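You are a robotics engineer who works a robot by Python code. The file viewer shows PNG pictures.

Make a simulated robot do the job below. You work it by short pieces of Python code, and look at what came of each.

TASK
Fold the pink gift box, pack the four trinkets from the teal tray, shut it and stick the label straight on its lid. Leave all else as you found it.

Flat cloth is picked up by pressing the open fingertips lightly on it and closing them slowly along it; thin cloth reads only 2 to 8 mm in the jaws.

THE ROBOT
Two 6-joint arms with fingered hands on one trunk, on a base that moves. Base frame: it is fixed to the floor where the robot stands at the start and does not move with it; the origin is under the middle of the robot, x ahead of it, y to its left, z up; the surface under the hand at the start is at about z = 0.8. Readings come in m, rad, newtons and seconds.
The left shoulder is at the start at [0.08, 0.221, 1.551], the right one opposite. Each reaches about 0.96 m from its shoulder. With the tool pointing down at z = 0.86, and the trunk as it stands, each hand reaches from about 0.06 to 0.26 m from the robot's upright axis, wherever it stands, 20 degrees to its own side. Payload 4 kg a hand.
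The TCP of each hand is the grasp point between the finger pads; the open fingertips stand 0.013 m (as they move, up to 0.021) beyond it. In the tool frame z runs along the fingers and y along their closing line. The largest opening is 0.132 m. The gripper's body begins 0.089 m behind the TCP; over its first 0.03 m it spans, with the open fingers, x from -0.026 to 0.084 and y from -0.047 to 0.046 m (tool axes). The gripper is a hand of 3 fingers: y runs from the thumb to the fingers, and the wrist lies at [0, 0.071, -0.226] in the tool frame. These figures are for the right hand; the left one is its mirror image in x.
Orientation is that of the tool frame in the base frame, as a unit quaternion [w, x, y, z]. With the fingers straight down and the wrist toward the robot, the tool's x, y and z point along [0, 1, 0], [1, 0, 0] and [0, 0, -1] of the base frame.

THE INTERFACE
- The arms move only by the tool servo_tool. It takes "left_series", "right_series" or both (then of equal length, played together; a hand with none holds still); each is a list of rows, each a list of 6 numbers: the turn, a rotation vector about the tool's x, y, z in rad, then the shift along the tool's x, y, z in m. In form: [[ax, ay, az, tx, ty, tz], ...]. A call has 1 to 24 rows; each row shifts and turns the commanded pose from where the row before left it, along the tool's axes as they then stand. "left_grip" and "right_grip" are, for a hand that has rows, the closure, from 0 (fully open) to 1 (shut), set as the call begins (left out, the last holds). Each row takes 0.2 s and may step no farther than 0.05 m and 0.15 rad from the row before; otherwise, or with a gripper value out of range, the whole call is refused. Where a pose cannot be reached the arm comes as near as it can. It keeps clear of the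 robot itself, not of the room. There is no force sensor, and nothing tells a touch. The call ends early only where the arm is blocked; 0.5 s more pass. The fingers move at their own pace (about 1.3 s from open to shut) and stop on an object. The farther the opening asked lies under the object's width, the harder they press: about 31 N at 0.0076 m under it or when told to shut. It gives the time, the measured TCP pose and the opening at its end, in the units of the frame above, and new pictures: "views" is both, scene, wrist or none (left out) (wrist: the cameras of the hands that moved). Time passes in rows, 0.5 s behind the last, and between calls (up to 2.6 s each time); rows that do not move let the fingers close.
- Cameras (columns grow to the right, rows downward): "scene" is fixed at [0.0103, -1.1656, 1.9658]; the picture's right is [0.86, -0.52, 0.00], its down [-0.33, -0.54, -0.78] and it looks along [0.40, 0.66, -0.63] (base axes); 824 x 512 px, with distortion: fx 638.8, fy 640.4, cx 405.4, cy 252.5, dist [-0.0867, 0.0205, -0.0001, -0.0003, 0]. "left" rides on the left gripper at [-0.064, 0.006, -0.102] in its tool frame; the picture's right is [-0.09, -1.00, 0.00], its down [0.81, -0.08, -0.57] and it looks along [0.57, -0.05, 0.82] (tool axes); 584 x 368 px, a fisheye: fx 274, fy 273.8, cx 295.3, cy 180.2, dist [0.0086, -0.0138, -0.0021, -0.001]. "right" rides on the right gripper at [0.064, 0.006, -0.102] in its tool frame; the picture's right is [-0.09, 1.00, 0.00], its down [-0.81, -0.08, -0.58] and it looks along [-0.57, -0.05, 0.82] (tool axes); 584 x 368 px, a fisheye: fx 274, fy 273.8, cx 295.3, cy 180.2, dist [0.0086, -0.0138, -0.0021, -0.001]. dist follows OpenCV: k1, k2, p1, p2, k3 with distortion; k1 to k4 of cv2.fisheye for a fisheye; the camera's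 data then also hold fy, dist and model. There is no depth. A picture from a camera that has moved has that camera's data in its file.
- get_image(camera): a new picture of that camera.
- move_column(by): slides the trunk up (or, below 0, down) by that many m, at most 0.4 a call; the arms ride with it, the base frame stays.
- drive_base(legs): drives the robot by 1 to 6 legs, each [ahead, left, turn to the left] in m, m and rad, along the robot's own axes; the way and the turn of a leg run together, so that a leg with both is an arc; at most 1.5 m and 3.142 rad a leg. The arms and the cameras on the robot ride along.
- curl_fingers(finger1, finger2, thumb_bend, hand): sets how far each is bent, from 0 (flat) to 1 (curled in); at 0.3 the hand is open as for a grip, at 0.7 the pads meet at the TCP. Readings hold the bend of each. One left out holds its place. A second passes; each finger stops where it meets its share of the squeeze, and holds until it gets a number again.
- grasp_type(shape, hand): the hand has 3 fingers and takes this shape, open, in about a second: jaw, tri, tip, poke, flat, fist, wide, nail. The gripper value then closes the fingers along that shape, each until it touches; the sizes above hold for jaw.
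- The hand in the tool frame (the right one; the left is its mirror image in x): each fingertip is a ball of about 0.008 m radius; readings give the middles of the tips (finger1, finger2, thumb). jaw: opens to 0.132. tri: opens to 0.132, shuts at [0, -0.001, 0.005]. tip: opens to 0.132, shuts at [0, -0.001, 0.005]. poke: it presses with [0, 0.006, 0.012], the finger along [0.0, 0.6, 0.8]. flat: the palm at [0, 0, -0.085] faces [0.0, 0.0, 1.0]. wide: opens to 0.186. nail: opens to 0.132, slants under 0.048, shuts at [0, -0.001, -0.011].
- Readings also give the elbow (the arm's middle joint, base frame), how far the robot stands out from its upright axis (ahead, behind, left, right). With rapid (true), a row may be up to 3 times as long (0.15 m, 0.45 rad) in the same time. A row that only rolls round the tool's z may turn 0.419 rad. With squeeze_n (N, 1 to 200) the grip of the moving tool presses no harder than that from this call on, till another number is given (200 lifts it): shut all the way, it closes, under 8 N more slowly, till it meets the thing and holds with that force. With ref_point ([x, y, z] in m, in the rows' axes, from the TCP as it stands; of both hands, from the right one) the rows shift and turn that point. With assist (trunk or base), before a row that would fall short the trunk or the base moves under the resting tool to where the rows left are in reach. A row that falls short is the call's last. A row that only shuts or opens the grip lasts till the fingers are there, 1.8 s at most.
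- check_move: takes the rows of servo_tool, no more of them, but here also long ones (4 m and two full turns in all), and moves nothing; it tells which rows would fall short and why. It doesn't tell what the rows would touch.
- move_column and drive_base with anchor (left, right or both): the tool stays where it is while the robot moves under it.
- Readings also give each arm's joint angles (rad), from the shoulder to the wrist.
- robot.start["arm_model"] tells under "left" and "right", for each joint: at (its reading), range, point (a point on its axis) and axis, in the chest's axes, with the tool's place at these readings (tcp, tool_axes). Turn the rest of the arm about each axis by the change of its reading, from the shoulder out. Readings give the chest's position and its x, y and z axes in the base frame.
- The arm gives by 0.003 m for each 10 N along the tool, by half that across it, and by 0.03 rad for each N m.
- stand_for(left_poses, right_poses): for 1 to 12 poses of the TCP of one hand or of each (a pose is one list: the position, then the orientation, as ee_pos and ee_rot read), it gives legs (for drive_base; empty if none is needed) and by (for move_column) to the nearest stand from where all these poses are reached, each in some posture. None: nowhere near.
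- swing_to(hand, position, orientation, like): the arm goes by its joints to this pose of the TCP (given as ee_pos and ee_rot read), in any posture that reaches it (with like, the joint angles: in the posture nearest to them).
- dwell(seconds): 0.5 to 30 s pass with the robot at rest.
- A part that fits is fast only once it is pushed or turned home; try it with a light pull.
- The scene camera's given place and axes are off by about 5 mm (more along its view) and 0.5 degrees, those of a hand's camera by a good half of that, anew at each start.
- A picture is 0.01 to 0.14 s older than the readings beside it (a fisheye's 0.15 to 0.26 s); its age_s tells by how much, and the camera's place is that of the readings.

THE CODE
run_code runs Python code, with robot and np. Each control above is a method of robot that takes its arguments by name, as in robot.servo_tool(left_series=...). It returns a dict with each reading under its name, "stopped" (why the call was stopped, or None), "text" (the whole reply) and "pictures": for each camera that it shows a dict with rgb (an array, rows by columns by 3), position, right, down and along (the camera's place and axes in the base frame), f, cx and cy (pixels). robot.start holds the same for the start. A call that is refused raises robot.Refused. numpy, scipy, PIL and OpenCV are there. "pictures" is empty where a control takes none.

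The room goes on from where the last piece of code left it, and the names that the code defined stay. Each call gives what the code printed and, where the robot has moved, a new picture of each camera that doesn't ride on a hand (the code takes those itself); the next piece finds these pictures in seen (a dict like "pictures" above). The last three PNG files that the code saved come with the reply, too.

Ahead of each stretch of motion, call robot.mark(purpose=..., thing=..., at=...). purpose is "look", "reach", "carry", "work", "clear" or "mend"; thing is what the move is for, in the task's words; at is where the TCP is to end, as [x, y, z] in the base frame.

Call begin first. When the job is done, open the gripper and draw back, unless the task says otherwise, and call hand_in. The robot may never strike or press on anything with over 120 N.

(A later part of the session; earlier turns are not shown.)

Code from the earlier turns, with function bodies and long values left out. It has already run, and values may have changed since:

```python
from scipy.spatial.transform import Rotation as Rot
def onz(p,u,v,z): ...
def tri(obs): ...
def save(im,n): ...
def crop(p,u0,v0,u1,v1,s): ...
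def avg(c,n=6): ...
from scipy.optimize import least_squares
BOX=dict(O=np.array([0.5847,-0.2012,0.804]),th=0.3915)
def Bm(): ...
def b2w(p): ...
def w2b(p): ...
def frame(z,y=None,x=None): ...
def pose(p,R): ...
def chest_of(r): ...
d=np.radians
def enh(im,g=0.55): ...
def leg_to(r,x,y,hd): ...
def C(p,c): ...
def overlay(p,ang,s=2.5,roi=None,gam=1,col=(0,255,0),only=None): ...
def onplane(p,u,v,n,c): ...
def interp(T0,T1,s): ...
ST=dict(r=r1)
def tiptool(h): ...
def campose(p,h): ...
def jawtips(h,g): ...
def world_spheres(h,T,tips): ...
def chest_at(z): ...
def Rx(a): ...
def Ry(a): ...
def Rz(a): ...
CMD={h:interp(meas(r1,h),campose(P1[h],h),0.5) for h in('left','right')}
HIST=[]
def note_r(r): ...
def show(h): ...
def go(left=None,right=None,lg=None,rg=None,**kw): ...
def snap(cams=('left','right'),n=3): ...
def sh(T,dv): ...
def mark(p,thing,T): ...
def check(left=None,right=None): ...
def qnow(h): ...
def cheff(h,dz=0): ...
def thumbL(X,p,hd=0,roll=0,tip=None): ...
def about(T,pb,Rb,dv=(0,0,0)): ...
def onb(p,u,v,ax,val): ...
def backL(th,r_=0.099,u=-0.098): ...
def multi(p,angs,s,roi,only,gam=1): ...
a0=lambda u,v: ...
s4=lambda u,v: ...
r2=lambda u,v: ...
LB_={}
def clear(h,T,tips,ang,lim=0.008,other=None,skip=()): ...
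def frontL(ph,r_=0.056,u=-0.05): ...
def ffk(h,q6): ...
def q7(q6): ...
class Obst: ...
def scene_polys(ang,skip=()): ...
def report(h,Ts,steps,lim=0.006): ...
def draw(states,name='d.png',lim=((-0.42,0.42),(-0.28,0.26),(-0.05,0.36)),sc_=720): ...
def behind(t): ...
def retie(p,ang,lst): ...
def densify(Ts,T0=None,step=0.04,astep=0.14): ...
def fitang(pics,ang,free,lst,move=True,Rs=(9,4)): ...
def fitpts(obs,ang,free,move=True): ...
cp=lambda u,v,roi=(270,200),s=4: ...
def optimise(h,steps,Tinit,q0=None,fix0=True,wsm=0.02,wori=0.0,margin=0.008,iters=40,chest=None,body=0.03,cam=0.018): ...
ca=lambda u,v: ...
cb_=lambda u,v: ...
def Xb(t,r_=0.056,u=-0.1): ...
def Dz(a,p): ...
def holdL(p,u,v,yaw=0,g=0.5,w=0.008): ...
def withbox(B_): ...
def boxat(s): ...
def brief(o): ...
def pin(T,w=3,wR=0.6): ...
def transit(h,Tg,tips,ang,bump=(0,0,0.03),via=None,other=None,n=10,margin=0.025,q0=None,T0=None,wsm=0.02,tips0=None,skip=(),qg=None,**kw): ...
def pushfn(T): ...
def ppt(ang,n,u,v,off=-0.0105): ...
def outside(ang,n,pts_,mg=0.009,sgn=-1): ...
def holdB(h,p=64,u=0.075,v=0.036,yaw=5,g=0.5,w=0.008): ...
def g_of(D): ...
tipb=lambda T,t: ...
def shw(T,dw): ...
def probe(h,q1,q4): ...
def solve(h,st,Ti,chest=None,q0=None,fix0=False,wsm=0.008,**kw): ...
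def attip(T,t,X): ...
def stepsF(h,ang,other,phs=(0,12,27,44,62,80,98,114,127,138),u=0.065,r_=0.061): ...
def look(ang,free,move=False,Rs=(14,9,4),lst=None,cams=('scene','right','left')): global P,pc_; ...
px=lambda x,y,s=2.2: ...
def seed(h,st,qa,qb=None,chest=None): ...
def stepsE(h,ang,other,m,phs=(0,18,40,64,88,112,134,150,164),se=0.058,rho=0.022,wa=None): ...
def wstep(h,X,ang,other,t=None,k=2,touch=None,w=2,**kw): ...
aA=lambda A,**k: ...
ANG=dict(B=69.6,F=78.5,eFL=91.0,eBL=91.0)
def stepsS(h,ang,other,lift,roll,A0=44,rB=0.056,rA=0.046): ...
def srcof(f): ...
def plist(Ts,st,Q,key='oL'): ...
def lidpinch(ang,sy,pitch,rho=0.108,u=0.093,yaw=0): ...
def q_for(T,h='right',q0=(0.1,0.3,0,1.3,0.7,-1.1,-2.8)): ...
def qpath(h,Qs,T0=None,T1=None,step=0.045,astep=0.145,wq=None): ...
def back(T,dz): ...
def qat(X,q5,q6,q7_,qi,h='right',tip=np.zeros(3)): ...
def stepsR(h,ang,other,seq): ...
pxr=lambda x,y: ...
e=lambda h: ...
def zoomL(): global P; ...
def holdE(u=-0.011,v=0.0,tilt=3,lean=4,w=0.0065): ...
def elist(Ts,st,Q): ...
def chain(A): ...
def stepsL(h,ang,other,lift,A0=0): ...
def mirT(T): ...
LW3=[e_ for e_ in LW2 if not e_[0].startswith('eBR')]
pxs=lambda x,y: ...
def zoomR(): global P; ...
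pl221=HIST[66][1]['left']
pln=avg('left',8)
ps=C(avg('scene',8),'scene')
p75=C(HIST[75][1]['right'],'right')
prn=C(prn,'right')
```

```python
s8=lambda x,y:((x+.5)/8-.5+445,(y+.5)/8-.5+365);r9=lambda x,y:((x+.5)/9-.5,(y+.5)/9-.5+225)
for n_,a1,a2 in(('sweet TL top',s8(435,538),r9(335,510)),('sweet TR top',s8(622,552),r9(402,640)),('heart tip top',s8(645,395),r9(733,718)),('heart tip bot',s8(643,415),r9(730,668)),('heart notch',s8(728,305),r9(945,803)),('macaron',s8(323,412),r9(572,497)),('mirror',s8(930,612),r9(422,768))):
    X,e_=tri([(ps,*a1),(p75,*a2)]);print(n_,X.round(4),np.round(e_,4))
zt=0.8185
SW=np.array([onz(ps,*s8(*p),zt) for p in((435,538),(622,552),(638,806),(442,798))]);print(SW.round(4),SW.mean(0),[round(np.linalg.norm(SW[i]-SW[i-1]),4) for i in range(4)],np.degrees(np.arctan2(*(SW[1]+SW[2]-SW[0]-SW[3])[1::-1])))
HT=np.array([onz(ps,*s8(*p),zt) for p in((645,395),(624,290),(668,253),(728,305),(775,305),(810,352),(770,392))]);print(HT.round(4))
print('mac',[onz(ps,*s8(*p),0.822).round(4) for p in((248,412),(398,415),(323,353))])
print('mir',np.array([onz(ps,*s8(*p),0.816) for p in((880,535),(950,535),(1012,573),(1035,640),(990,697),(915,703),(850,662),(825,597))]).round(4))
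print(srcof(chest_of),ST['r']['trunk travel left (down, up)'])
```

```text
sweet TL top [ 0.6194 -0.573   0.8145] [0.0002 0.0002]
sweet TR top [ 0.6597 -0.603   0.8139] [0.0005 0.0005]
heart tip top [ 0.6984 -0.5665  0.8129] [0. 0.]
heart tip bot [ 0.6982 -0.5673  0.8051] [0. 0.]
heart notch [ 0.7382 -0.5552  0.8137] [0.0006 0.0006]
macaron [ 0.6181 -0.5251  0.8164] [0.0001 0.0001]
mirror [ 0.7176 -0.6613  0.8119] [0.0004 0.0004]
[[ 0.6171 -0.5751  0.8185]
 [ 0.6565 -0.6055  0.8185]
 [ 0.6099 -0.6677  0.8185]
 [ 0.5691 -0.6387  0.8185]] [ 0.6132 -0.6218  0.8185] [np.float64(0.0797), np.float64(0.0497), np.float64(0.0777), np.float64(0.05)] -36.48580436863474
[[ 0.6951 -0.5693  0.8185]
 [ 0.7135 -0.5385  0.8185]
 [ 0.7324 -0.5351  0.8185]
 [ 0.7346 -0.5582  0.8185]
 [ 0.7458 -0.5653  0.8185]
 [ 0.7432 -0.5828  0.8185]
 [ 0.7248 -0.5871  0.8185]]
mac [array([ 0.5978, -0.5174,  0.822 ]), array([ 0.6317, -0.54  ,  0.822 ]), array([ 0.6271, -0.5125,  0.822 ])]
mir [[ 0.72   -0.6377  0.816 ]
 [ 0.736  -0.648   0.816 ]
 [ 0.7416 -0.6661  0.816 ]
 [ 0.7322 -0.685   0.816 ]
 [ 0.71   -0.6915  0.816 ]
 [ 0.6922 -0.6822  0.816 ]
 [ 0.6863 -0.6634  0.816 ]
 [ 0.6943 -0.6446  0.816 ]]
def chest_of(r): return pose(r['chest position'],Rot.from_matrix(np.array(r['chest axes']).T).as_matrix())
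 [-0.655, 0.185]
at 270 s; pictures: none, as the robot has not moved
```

```python
def down(X,yaw,lean=0,tilt=0):
    """tool down, y along heading yaw (deg, base frame); lean about y, tilt about x"""
    R=frame([0,0,-1],y=[np.cos(d(yaw)),np.sin(d(yaw)),0])@Ry(lean)@Rx(tilt);return pose(np.array(X,float)-R@[0,0,0.005],R)
TR_={'mac':((0.6181,-0.5251),140,0.041),'sweet':((0.616,-0.620),143.5,0.050),'heart':((0.722,-0.563),149,0.047),'mirror':((0.7165,-0.662),150,0.052)}
def qch(h,T,ch,q0):
    Tl=np.linalg.inv(ch)@T
    def f(q):
        M=ffk(h,q)[0];return np.r_[(M[:3,3]-Tl[:3,3])*5,Rot.from_matrix(M[:3,:3]@Tl[:3,:3].T).as_rotvec()]
    so=least_squares(f,np.array(q0,float));return so.x,np.abs(so.fun).max()
ch0=cheff('right');hd=ST['r']['robot x, y, heading'][2]
def moved(T,ah,lf,dz=0): return shw(T,[ah*np.cos(hd)-lf*np.sin(hd),ah*np.sin(hd)+lf*np.cos(hd),dz])
for ah,lf,dz in((0.07,0,0),(0.10,0,0),(0.10,-0.05,0),(0.10,-0.10,0),(0.10,0,0.03)):
    ch=moved(ch0,ah,lf,dz);print(ah,lf,dz)
    for k,(X,yaw,wd) in TR_.items():
        q,e_=qch('right',down([*X,0.814],yaw),ch,[0,0.4,1.2,-0.3,-1.7,-2.3]);print('   ',k,q.round(2),round(e_,3))
print(np.array(robot.start['text'].split('\n'))[[i for i,l in enumerate(robot.start['text'].split('\n')) if 'stands' in l]])
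nm,c_,rad=world_spheres('right',np.eye(4),jawtips('right',g_of(0.074)))
for n_,cc,rr in zip(nm,c_,rad): print(n_,cc.round(3),round(rr,3),end=' | ')
```

```text
0.07 0 0
    mac [ 0.14  0.11  1.6  -0.45 -1.17 -2.39] 0.0
    sweet [ 0.37  0.13  1.57 -0.28 -1.06 -2.69] 0.0
    heart [ 0.23  0.4   1.2  -0.33 -0.98 -2.6 ] 0.0
    mirror [ 0.42  0.44  1.13 -0.19 -0.9  -2.84] 0.0
0.1 0 0
    mac [ 0.16  0.03  1.69 -0.44 -1.18 -2.41] 0.0
    sweet [ 0.4   0.06  1.66 -0.26 -1.07 -2.72] 0.0
    heart [ 0.25  0.31  1.33 -0.31 -1.01 -2.63] 0.0
    mirror [ 0.44  0.36  1.26 -0.16 -0.94 -2.88] 0.0
0.1 -0.05 0
    mac [ 0.03  0.02  1.71 -0.5  -1.24 -2.29] 0.0
    sweet [ 0.28  0.02  1.71 -0.34 -1.11 -2.6 ] 0.0
    heart [ 0.15  0.28  1.37 -0.37 -1.06 -2.53] 0.0
    mirror [ 0.35  0.3   1.35 -0.23 -0.98 -2.77] 0.0
0.1 -0.1 0
    mac [-0.1   0.03  1.7  -0.56 -1.31 -2.18] 0.0
    sweet [ 0.15 -0.01  1.75 -0.41 -1.16 -2.47] 0.0
    heart [ 0.04  0.27  1.39 -0.43 -1.11 -2.42] 0.0
    mirror [ 0.25  0.26  1.41 -0.29 -1.03 -2.67] 0.0
0.1 0 0.03
    mac [ 0.15  0.03  1.61 -0.46 -1.1  -2.37] 0.0
    sweet [ 0.4   0.06  1.57 -0.27 -0.99 -2.7 ] 0.0
    heart [ 0.25  0.32  1.23 -0.33 -0.93 -2.6 ] 0.0
    mirror [ 0.44  0.37  1.16 -0.17 -0.85 -2.86] 0.0
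['stands out: [0.815, 0.29, 0.307, 0.475]']
f1_0 [ 0.012  0.031 -0.094] 0.012 | f1_0 [ 0.012  0.037 -0.083] 0.012 | f1_0 [ 0.012  0.043 -0.072] 0.012 | f1_0 [ 0.012  0.049 -0.062] 0.012 | f1_1 [ 0.012  0.054 -0.051] 0.01 | f1_1 [ 0.012  0.053 -0.043] 0.01 | f1_1 [ 0.012  0.051 -0.035] 0.01 | f1_1 [ 0.012  0.049 -0.027] 0.01 | f1_2 [ 0.012  0.047 -0.019] 0.009 | f1_2 [ 0.012  0.044 -0.013] 0.009 | f1_2 [ 0.012  0.042 -0.007] 0.009 | f1_2 [ 0.012  0.039 -0.001] 0.009 | f1_tip [0.012 0.036 0.005] 0.008 | f2_0 [-0.012  0.031 -0.094] 0.012 | f2_0 [-0.012  0.037 -0.083] 0.012 | f2_0 [-0.012  0.043 -0.072] 0.012 | f2_0 [-0.012  0.049 -0.062] 0.012 | f2_1 [-0.012  0.054 -0.051] 0.01 | f2_1 [-0.012  0.053 -0.043] 0.01 | f2_1 [-0.012  0.051 -0.035] 0.01 | f2_1 [-0.012  0.049 -0.027] 0.01 | f2_2 [-0.012  0.047 -0.019] 0.009 | f2_2 [-0.012  0.044 -0.013] 0.009 | f2_2 [-0.012  0.042 -0.007] 0.009 | f2_2 [-0.012  0.039 -0.001] 0.009 | f2_tip [-0.012  0.036  0.005] 0.008 | th_0 [ 0.    -0.031 -0.094] 0.012 | th_0 [ 0.    -0.037 -0.083] 0.012 | th_0 [ 0.    -0.043 -0.073] 0.012 | th_0 [ 0.    -0.05  -0.062] 0.012 | th_1 [ 0.    -0.056 -0.052] 0.01 | th_1 [ 0.    -0.054 -0.044] 0.01 | th_1 [ 0.    -0.052 -0.036] 0.01 | th_1 [ 0.    -0.05  -0.028] 0.01 | th_2 [ 0.    -0.048 -0.02 ] 0.009 | th_2 [ 0.    -0.045 -0.014] 0.009 | th_2 [ 0.    -0.043 -0.008] 0.009 | th_2 [ 0.    -0.04  -0.002] 0.009 | th_tip [ 0.    -0.038  0.004] 0.008 | palm [ 0.    -0.018 -0.113] 0.03 | palm [ 0.     0.    -0.113] 0.03 | palm [ 0.     0.018 -0.113] 0.03 | palm [ 0.     0.005 -0.135] 0.038 | cuff [ 0.     0.012 -0.155] 0.038 | cuff [ 0.     0.032 -0.179] 0.04 | cuff [ 0.     0.051 -0.202] 0.045 | cuff [ 0.     0.071 -0.226] 0.054 | cam [ 0.069  0.006 -0.111] 0.018 | cam [ 0.048  0.006 -0.115] 0.01 | knob [-0.04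   0.    -0.105] 0.016 |
at 270 s; pictures: none, as the robot has not moved
```

```python
chL0=cheff('left');print(LB_)
def flatpinch(X,heading,pitch,h='left'):
    R=Rz(heading)@Ry(pitch)@frame([1,0,0],y=[0,0,1]);return pose(np.array(X,float)-R@[0,0,0.005],R)
def qall(h,T,ch):
    out=[]
    for q0 in([0.3,0,1.6,0.8,-1.2,-1.5],[0.3,0,1.6,-0.8,-1.0,0.5],[-0.3,0,1.8,1.5,-0.6,-1.5],[0.5,0,1.6,-1.5,-0.8,1.5],[0.5,0,1.6,0,0.6,0]):
        q,e_=qch(h,T,ch,q0);q=(q+np.pi)%(2*np.pi)-np.pi
        if e_<1e-3 and q[2]>0 and not any(np.abs(q-o).max()<0.05 for o in out): out.append(q)
    return [o.round(2).tolist() for o in out]
for ah,lf in((0.07,-0.04),(0.07,0.0)):
    ch=moved(chL0,ah,lf);Ob=moved(pose(BOX['O'],Bm()),ah,lf)
    for yw in(0,-25,-45):
        print(ah,lf,yw,'pick',qall('left',flatpinch((0.520,0.262,0.879),6.3+yw,0),ch))
        print('        place',qall('left',flatpinch((Ob@[0.018,-0.047,0.107,1])[:3],7+yw,15),ch))
```

```text
{'lab_BR': array([0.6276, 0.2346, 0.8786]), 'lab_BL': array([0.6188, 0.3125, 0.8791]), 'lab_FR': array([0.5144, 0.2207, 0.8794]), 'lab_FL': array([0.5067, 0.2949, 0.8812]), 'top_BR': array([0.6543, 0.2173, 0.8771]), 'top_BL': array([0.6421, 0.3334, 0.8768]), 'top_FR': array([0.5491, 0.2073, 0.8758]), 'top_FL': array([0.5364, 0.3206, 0.8774]), 'lip_R': array([0.5414, 0.2108, 0.8822]), 'lip_L': array([0.5286, 0.3103, 0.8784]), 'bot_BR': array([0.6551, 0.2185, 0.8058]), 'bot_FR': array([0.5501, 0.2062, 0.8052])}
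0.07 -0.04 0 pick [[0.86, 0.02, 1.42, 0.81, -0.98, -1.18], [0.86, 0.02, 1.42, -2.33, 0.98, 1.96]]
        place [[-0.8, -0.21, 1.95, -0.42, -1.29, 0.82], [-0.8, -0.21, 1.95, 2.72, 1.29, -2.32]]
0.07 -0.04 -25 pick [[0.96, 0.29, 1.06, 0.91, -1.33, -1.63], [0.96, 0.29, 1.06, -2.23, 1.33, 1.51]]
        place [[-0.51, -0.31, 2.03, -0.02, -1.09, 0.08]]
0.07 -0.04 -45 pick [[0.96, 0.68, 0.41, 0.88, -1.42, -2.06], [0.96, 0.68, 0.4, -2.26, 1.42, 1.09]]
        place [[-0.26, -0.27, 1.99, 0.34, -1.19, -0.57]]
0.07 0.0 0 pick [[0.79, -0.06, 1.51, 0.78, -0.94, -1.11], [0.79, -0.06, 1.51, -2.36, 0.94, 2.03]]
        place [[-0.8, -0.21, 1.95, -0.42, -1.29, 0.82], [-0.8, -0.21, 1.95, 2.72, 1.29, -2.32]]
0.07 0.0 -25 pick [[0.91, 0.19, 1.21, 0.91, -1.31, -1.57], [0.91, 0.19, 1.2, -2.24, 1.31, 1.58]]
        place [[-0.51, -0.31, 2.03, -0.02, -1.09, 0.08]]
0.07 0.0 -45 pick [[0.91, 0.47, 0.77, 0.88, -1.49, -1.9], [0.91, 0.47, 0.77, -2.26, 1.49, 1.24]]
        place [[-0.26, -0.27, 1.99, 0.34, -1.19, -0.57]]
at 270 s; pictures: none, as the robot has not moved
```

```python
ANG.update(oR=90,sR=90,iR=90,eFR=90,eBR=90,B=90,F=86)
tRr=tiptool('right');tLl=jawtips('left',0)
TLs_=attip(about(CMD['left'],[0,0,0],Rx(-1.5)),tLl[:2].mean(0),[-0.113,0,0.083])
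TRs_=attip(about(CMD['right'],[0,0,0],Rx(-8)),tRr[0],[0.1125,-0.004,0.083])
l0=tipb(CMD['left'],tLl[:2].mean(0));r0_=tipb(CMD['right'],tRr[0])
La=[attip(interp(CMD['left'],TLs_,s),tLl[:2].mean(0),X) for s,X in((.2,(-0.022,0,0.03)),(.4,(-0.045,0,0.065)),(.7,(-0.078,0,0.093)),(1,(-0.108,0,0.097)),(1,(-0.113,0,0.089)))]+[shw(TLs_,[0,0,dz]) for dz in(0,-0.005,-0.009,-0.009)]
Ra=[attip(interp(CMD['right'],TRs_,s),tRr[0],X) for s,X in((.2,(0.083,-0.014,0.05)),(.4,(0.085,-0.011,0.075)),(.7,(0.092,-0.008,0.094)),(1,(0.109,-0.005,0.097)),(1,(0.1125,-0.004,0.089)))]+[shw(TRs_,[0,0,dz]) for dz in(0,-0.005,-0.009,-0.009)]
for Tl,Tr in zip(La,Ra): print(brief(clear('left',Tl,tLl,ANG,0.012)),'|',brief(clear('right',Tr,tRr,ANG,0.012,('left',Tl,tLl))),q_for(Tl,'left',qnow('left'))[0].round(2),q_for(Tr,'right',qnow('right'))[0].round(2))
check(left=La,right=Ra)
```

```text
clear | hand:cuff=7@None [-0.38  0.29  1.45 -0.71 -1.88 -1.38] [-0.39  0.09  1.74 -0.64 -1.71 -1.21]
clear | clear [-0.33  0.28  1.56 -0.73 -1.93 -1.5 ] [-0.38  0.12  1.78 -0.64 -1.79 -1.28]
clear | clear [-0.26  0.27  1.65 -0.75 -1.96 -1.61] [-0.35  0.15  1.8  -0.63 -1.85 -1.35]
clear | clear [-0.2   0.26  1.68 -0.75 -1.93 -1.68] [-0.31  0.17  1.79 -0.62 -1.87 -1.42]
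oL:f1_tip=6@None sL:f1_tip=5@None iL:f1_tip=5@None | oR:f1_tip=7@None sR:f1_tip=5@None iR:f1_tip=6@None [-0.19  0.26  1.66 -0.74 -1.91 -1.67] [-0.3   0.17  1.77 -0.62 -1.84 -1.41]
eFL:f1_tip=11@None oL:f1_tip=1@None sL:f1_tip=-1@None iL:f1_tip=0@None | oR:f1_tip=1@None sR:f1_tip=-1@None iR:f1_tip=0@None [-0.19  0.25  1.65 -0.74 -1.9  -1.66] [-0.3   0.16  1.76 -0.61 -1.83 -1.4 ]
eFL:f1_tip=7@None eBL:f2_tip=9@None oL:f1_tip=-3@None sL:f1_tip=-6@None iL:f1_tip=-5@None | eFR:f1_tip=10@None eBR:f2_tip=11@None oR:f1_tip=-2@None sR:f1_tip=-6@None iR:f1_tip=-5@None [-0.19  0.25  1.64 -0.74 -1.89 -1.65] [-0.3   0.16  1.75 -0.61 -1.82 -1.39]
eFL:f1_tip=3@None eBL:f2_tip=5@None oL:f1_2=-4@None sL:f2_tip=-7@None iL:f1_tip=-6@None | eFR:f1_tip=6@None eBR:f2_tip=7@None oR:f1_tip=-2@None sR:f1_tip=-6@None iR:f1_tip=-6@None [-0.19  0.25  1.63 -0.74 -1.88 -1.64] [-0.3   0.16  1.74 -0.61 -1.81 -1.39]
eFL:f1_tip=3@None eBL:f2_tip=5@None oL:f1_2=-4@None sL:f2_tip=-7@None iL:f1_tip=-6@None | eFR:f1_tip=6@None eBR:f2_tip=7@None oR:f1_tip=-2@None sR:f1_tip=-6@None iR:f1_tip=-6@None [-0.19  0.25  1.63 -0.74 -1.88 -1.64] [-0.3   0.16  1.74 -0.61 -1.81 -1.39]
every row is in reach
left fingertips at the last pose, as now bent (base frame): [[0.47, -0.079, 0.879], [0.494, -0.077, 0.88], [0.468, 0.071, 0.884]]
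right fingertips at the last pose, as now bent (base frame): [[0.505, -0.304, 0.88], [0.528, -0.301, 0.885], [0.527, -0.367, 0.874]]
at 270 s; pictures: scene
```

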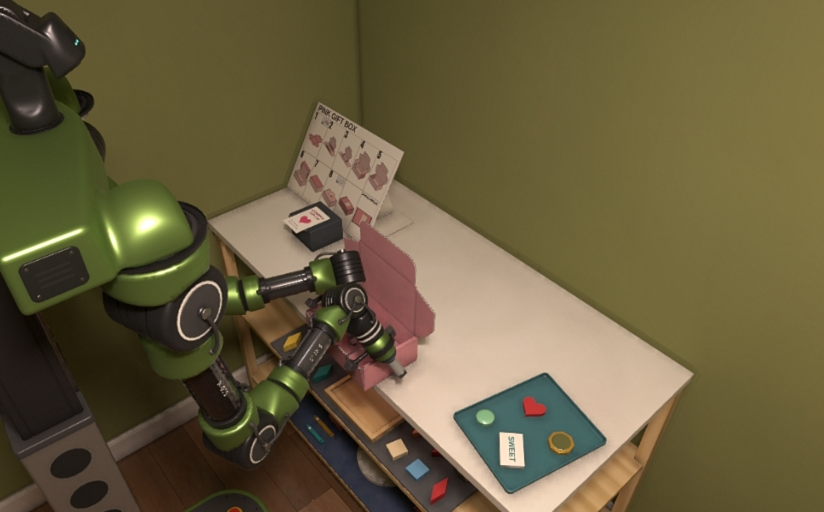

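```python
Ra[0]=attip(CMD['right'],tRr[0],(0.084,-0.014,0.05))
mark('reach','tops of the side walls of the pink gift box',Ra[4])
r=go(left=La[:5],right=Ra[:5])
P=snap(['scene','left','right'])
save(np.hstack([overlay(P['left'],ANG,2.6,(60,40,400,340),only=['sL','oL','iL','base']),overlay(P['right'],ANG,2.6,(200,40,540,340),only=['sR','oR','iR','base'])]),'o.png')
```

```text
left t 271.2 tcp [-0.1887  0.0018  0.0953] err mm [-1.9  0.1 -0.6] deg [ 0.3 -0.1  0. ] gap 0.1314 q [-0.2   0.25  1.66 -0.77 -1.9  -1.66] 
   tips tool [[-12.5, 73.6, 4.8], [12.2, 74.6, 4.3], [-0.4, -75.6, 4.7]] box [[-115.6, -12.4, 88.3], [-114.0, 12.3, 89.6], [-264.4, 3.5, 92.4]]
right t 271.2 tcp [0.146  0.0076 0.0901] err mm [ 0.8  0.1 -1.8] deg [0.3 0.  0.3] gap 0.0493 q [-0.3   0.17  1.77 -0.62 -1.84 -1.41] 
   tips tool [[12.1, 32.7, 5.1], [-12.2, 32.2, 4.6], [-0.2, -32.7, 3.7]] box [[113.1, -4.7, 86.9], [113.3, 18.9, 92.8], [177.8, 10.2, 82.1]]
at 271 s; pictures: scene, o.png
```

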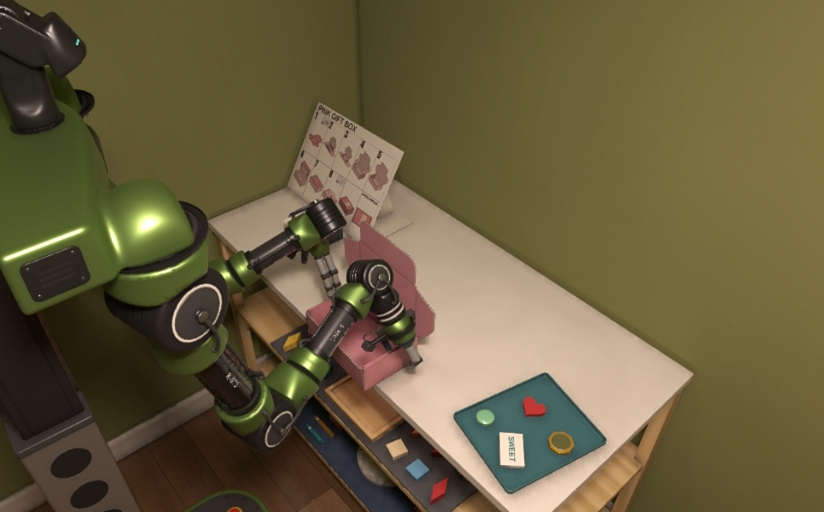

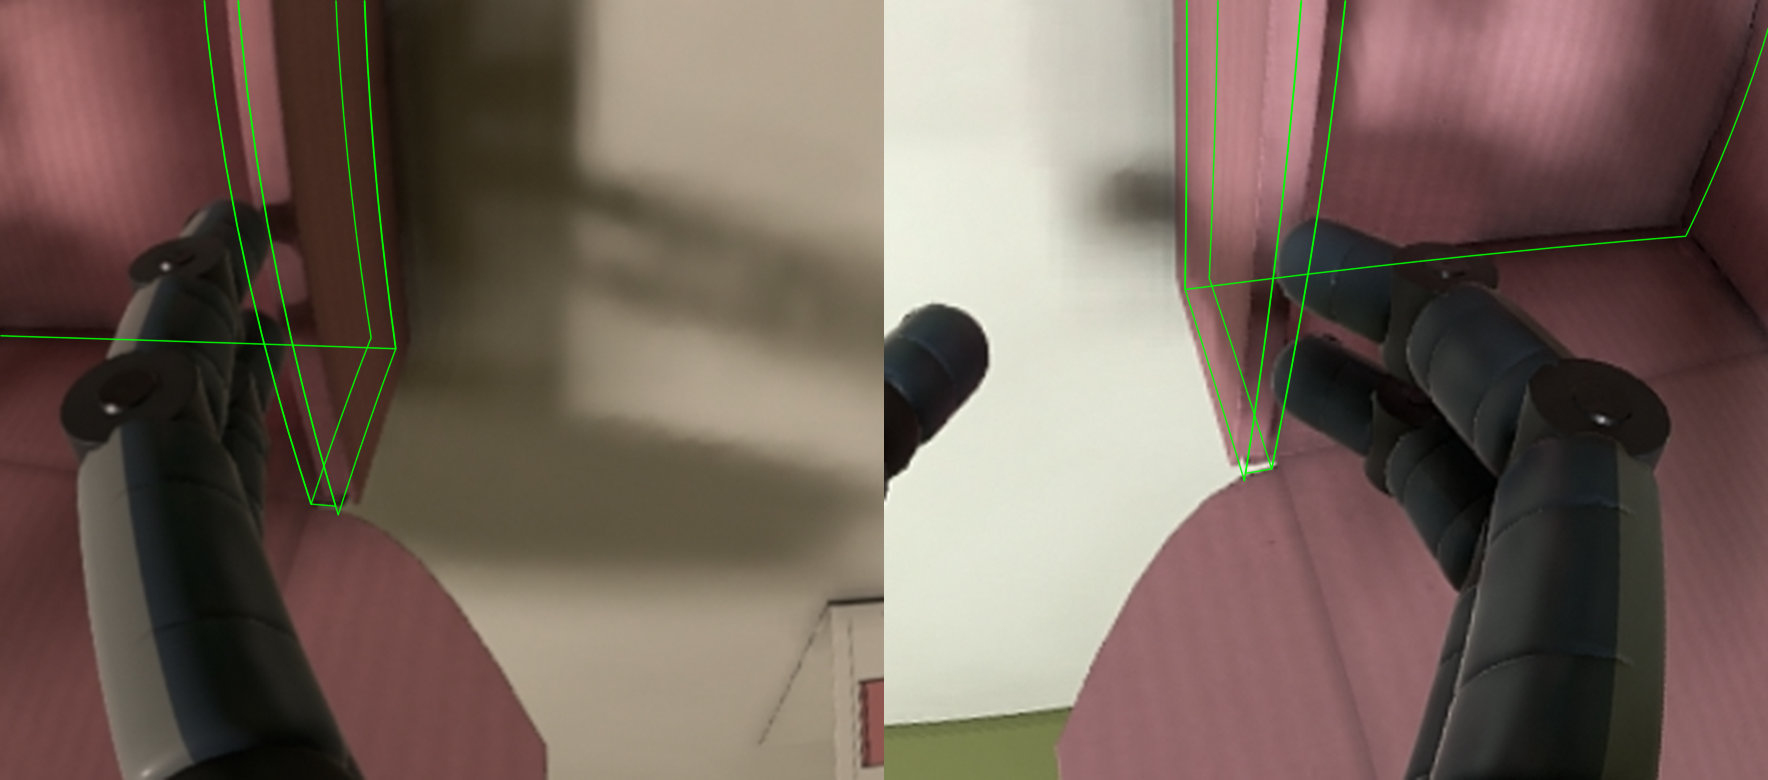

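```python
zz=0.8059+0.077
fl=lambda x,y:((x+.5)/2.6-.5+60,(y+.5)/2.6-.5+40);fr=lambda x,y:((x-884+.5)/2.6-.5+200,(y+.5)/2.6-.5+40)
print([w2b(onz(P['left'],*fl(*p),zz)).round(4) for p in((226,5),(273,5),(250,170),(290,185),(320,495),(352,500))])
print([w2b(onz(P['right'],*fr(*p),zz)).round(4) for p in((1276,5),(1327,5),(1262,190),(1305,190),(1238,462),(1272,462))])
for h in('left','right'):
    Tc=campose(robot.get_image(camera=h)['pictures'][h],h);print(h,w2b(tiptool(h)@Tc[:3,:3].T+Tc[:3,3]).round(4)[:2].tolist(),w2b(tiptool(h)@CMD[h][:3,:3].T+CMD[h][:3,3]).round(4)[:2].tolist())
```

```text
[array([-0.1164, -0.0506,  0.077 ]), array([-0.1256, -0.0496,  0.077 ]), array([-0.117 , -0.0189,  0.077 ]), array([-0.125 , -0.0156,  0.077 ]), array([-0.1154,  0.0683,  0.077 ]), array([-0.124 ,  0.0693,  0.077 ])]
[array([ 0.1223, -0.0452,  0.077 ]), array([ 0.1145, -0.0451,  0.077 ]), array([ 0.1224, -0.013 ,  0.077 ]), array([ 0.1146, -0.0122,  0.077 ]), array([0.1209, 0.0658, 0.077 ]), array([0.1118, 0.0685, 0.077 ])]
left [[-0.1159, -0.0113, 0.0884], [-0.1142, 0.0134, 0.0896]] [[-0.1137, -0.0125, 0.0889], [-0.1121, 0.0122, 0.09]]
right [[0.1145, -0.0051, 0.087], [0.1146, 0.0185, 0.0929]] [[0.1123, -0.0047, 0.0888], [0.1126, 0.0189, 0.0946]]
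at 271 s; pictures: none, as the robot has not moved
```

```python
BOX['O']=b2w([-0.0012,0,0])
TLs_=sh(TLs_,[-0.004,0,0]);TRs_=sh(TRs_,[0.0027,0,0])
La=[shw(TLs_,[0,0,dz]) for dz in(0.003,-0.002,-0.006,-0.009,-0.009)];Ra=[shw(TRs_,[0,0,dz]) for dz in(0.004,-0.001,-0.005,-0.008,-0.008)]
mark('work','tops of the side walls of the pink gift box, tabs into the slots',Ra[-1])
r=go(left=La,right=Ra)
P=snap(['scene','left','right'])
save(np.hstack([enh(crop(P['left'],0,0,400,340,2.4),0.7),enh(crop(P['right'],184,0,584,340,2.4),0.7)]),'o.png')
```

```text
left t 272.8 tcp [-0.1914  0.0004  0.0839] err mm [-1.8 -1.4  3. ] deg [ 0.4 -1.   0.1] gap 0.1318 q [-0.19  0.24  1.64 -0.74 -1.87 -1.64] 
   tips tool [[-12.1, 75.3, 4.9], [11.7, 75.0, 4.7], [-0.4, -75.6, 4.7]] box [[-116.5, -13.3, 78.0], [-116.2, 10.5, 79.0], [-267.1, 1.9, 79.8]]
right t 272.8 tcp [0.1495 0.01   0.0853] err mm [0.4 2.6 7.4] deg [0.4 1.  0. ] gap 0.0502 q [-0.28  0.16  1.75 -0.6  -1.81 -1.4 ] 
   tips tool [[12.0, 33.9, 4.2], [-12.2, 32.2, 4.6], [-0.2, -32.7, 3.7]] box [[115.5, -2.3, 83.7], [116.9, 21.5, 88.6], [181.2, 12.5, 76.8]]
at 273 s; pictures: scene, o.png
```

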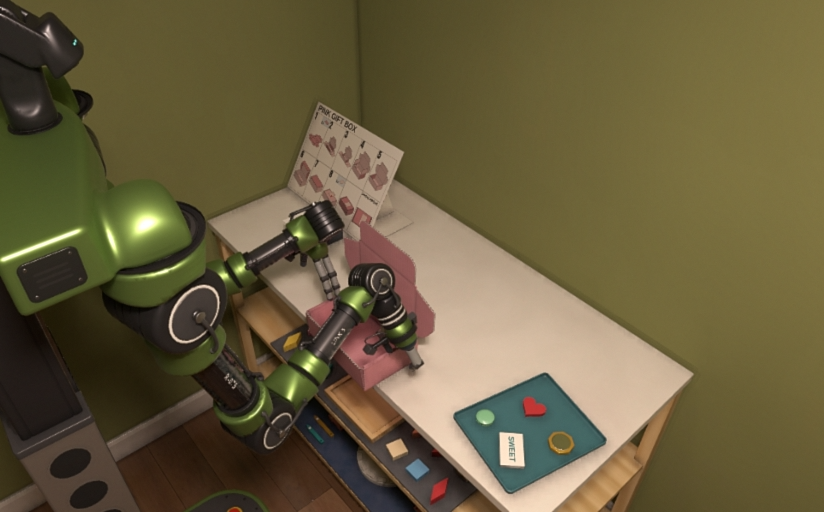

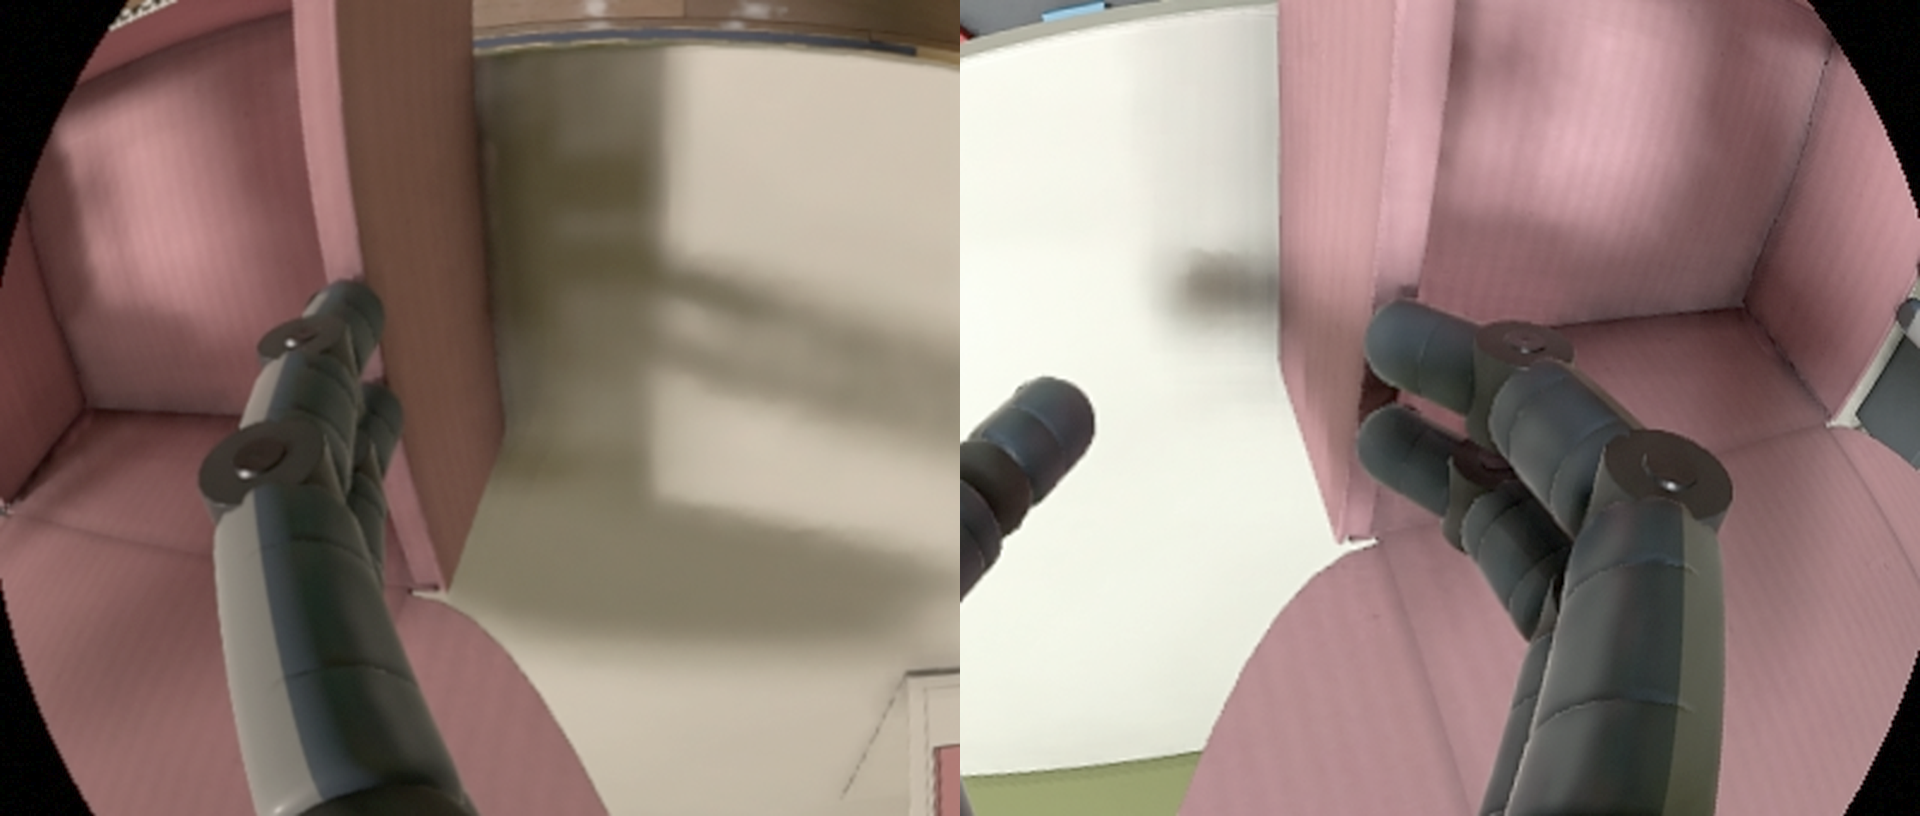

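```python
La=[shw(TLs_,[0,0,dz]) for dz in(-0.012,-0.0135,-0.0135,-0.009,-0.008)];Ra=[shw(TRs_,[0,0,dz]) for dz in(-0.008,-0.008,-0.008,-0.004,-0.002)]
r=go(left=La,right=Ra)
pl_=avg('left',10);pr_=avg('right',10)
save(np.hstack([enh(crop(pl_,0,60,90,220,5.3),0.55),enh(crop(pr_,494,0,584,160,5.3),0.6)]),'o.png')
print(ST['r']['robot x, y, heading'],ST['r']['stands out'])
```

```text
left t 274.7 tcp [-0.192   0.0014  0.0842] err mm [-2.4 -0.4  2.3] deg [ 0.3 -1.  -0.2] gap 0.1316 q [-0.19  0.24  1.64 -0.74 -1.88 -1.65] 
   tips tool [[-11.9, 74.1, 5.4], [12.8, 74.0, 5.4], [-0.4, -75.6, 4.7]] box [[-118.4, -12.5, 77.8], [-117.7, 12.2, 78.6], [-267.6, 3.4, 80.1]]
right t 274.7 tcp [0.1504 0.0078 0.086 ] err mm [1.2 0.4 2.1] deg [0.2 0.5 0. ] gap 0.049 q [-0.29  0.16  1.76 -0.61 -1.82 -1.4 ] 
   tips tool [[12.1, 32.3, 6.1], [-12.2, 32.2, 4.6], [-0.2, -32.7, 3.7]] box [[117.7, -4.1, 82.1], [117.7, 19.3, 89.0], [182.1, 10.3, 77.7]]
[-0.042, -0.2757, 0.131] [0.583, 0.29, 0.305, 0.31]
at 275 s; pictures: scene, o.png
```

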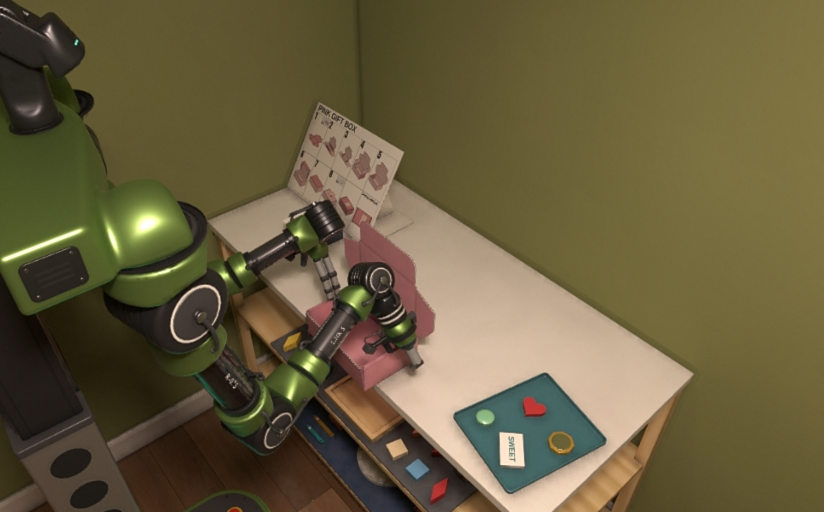

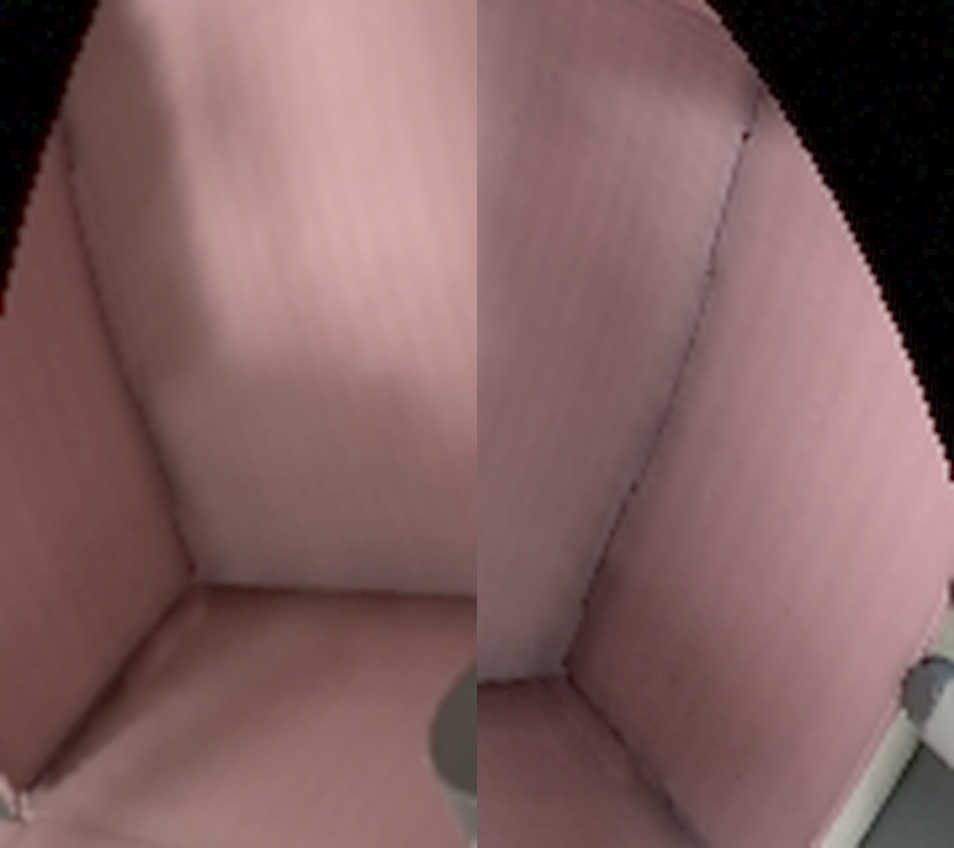

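```python
def basepose(r): x,y,h_=r['robot x, y, heading'];return pose([x,y,0],Rz(np.degrees(h_)))
W0=basepose(ST['r']);Tb0=pose(BOX['O'],Bm())
mark('carry','pink gift box, fully onto the table',moved(CMD['right'],0.07,-0.03))
r=robot.drive_base(legs=[[0.07,-0.03,0]]);note_r(r)
W1=basepose(r);Dm=W1@np.linalg.inv(W0);print(r['robot x, y, heading'],r['stopped'])
for h in CMD: CMD[h]=Dm@CMD[h]
Tb1=Dm@Tb0;BOX['O']=Tb1[:3,3].copy();BOX['th']+=r['robot x, y, heading'][2]-0.131
show('left');show('right')
LW4=[e_ for e_ in LW3];LF4=[('F',2),('oL',1),('oR',1),('oL',0),('oR',0),('oL',2),('oR',2)]
ANG.update(oL=88,oR=88,sL=90,sR=90,iL=91,iR=91)
a_=look(ANG,['B','F'],move=True,lst=LW4+LF4,Rs=(8,4,3))
```

```text
[0.0313, -0.3001, 0.138] None
left t 277.5 tcp [-0.1912  0.0018  0.0846] err mm [-1.5  0.   2.7] deg [-0.  -1.  -0.7] gap 0.1315 q [-0.19  0.24  1.64 -0.74 -1.87 -1.66] 
   tips tool [[-11.9, 74.1, 5.4], [12.8, 74.0, 5.4], [-0.4, -75.6, 4.7]] box [[-117.6, -12.8, 78.2], [-116.8, 11.9, 78.9], [-266.8, 4.4, 80.6]]
right t 277.5 tcp [0.1499 0.0065 0.0848] err mm [ 0.7 -0.9  0.9] deg [-0.2  0.3 -0.3] gap 0.0494 q [-0.29  0.16  1.75 -0.61 -1.82 -1.41] 
   tips tool [[11.8, 32.5, 4.9], [-12.2, 32.2, 4.6], [-0.2, -32.7, 3.7]] box [[117.1, -5.2, 82.1], [117.3, 18.2, 87.6], [181.7, 8.8, 76.6]]
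box [ 0.5531 -0.2086  0.8059] 4.79 {'B': 88.8, 'F': 86.4, 'eFL': 90.0, 'eBL': 90.0, 'oL': 88.0, 'sL': 90.0, 'iL': 91.0, 'eBR': 90.0, 'eFR': 90.0, 'oR': 88.0, 'sR': 90.0, 'iR': 91.0} [166, 34, 7]
at 277 s; pictures: scene, o.png, l.png
```

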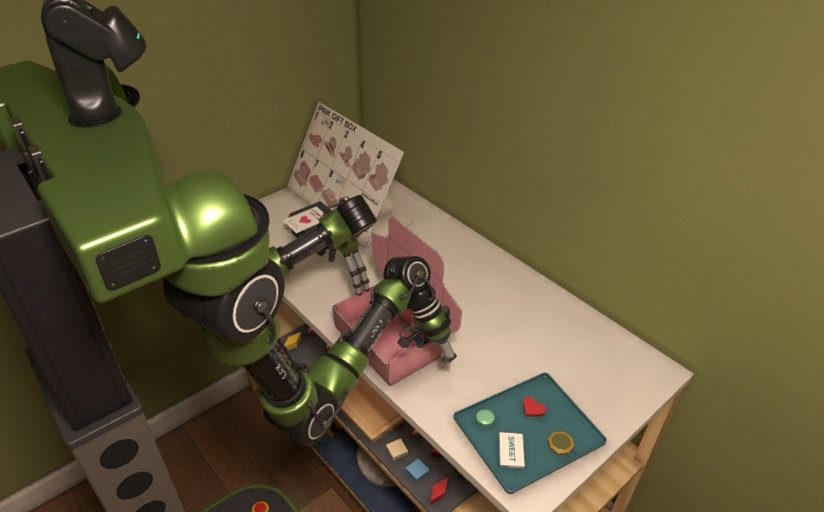

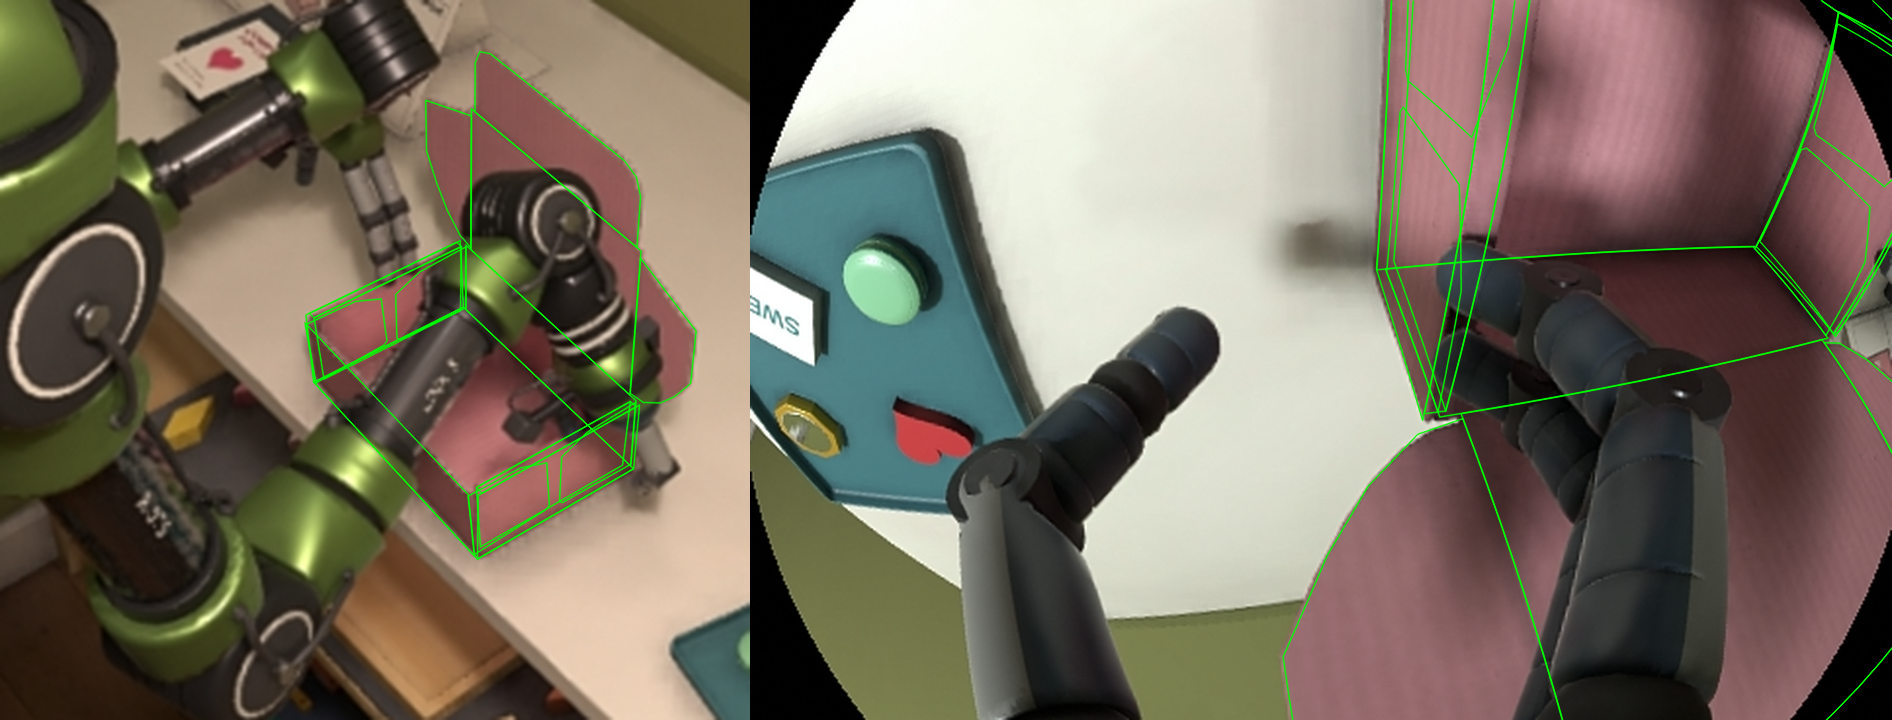

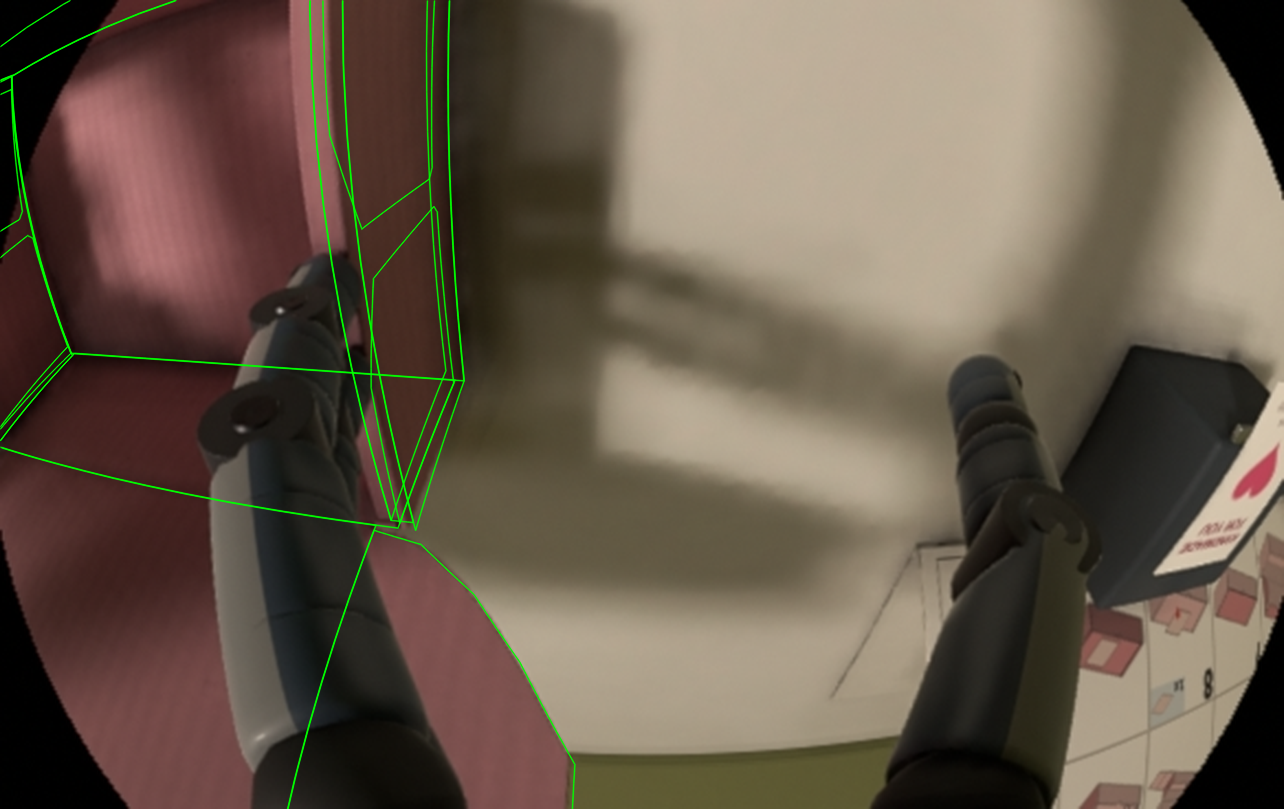

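```python
pr=C(avg('right',8),'right');save(crop(pr,0,55,170,275,6),'o2.png')
```

```text
at 277 s; pictures: o2.png
```

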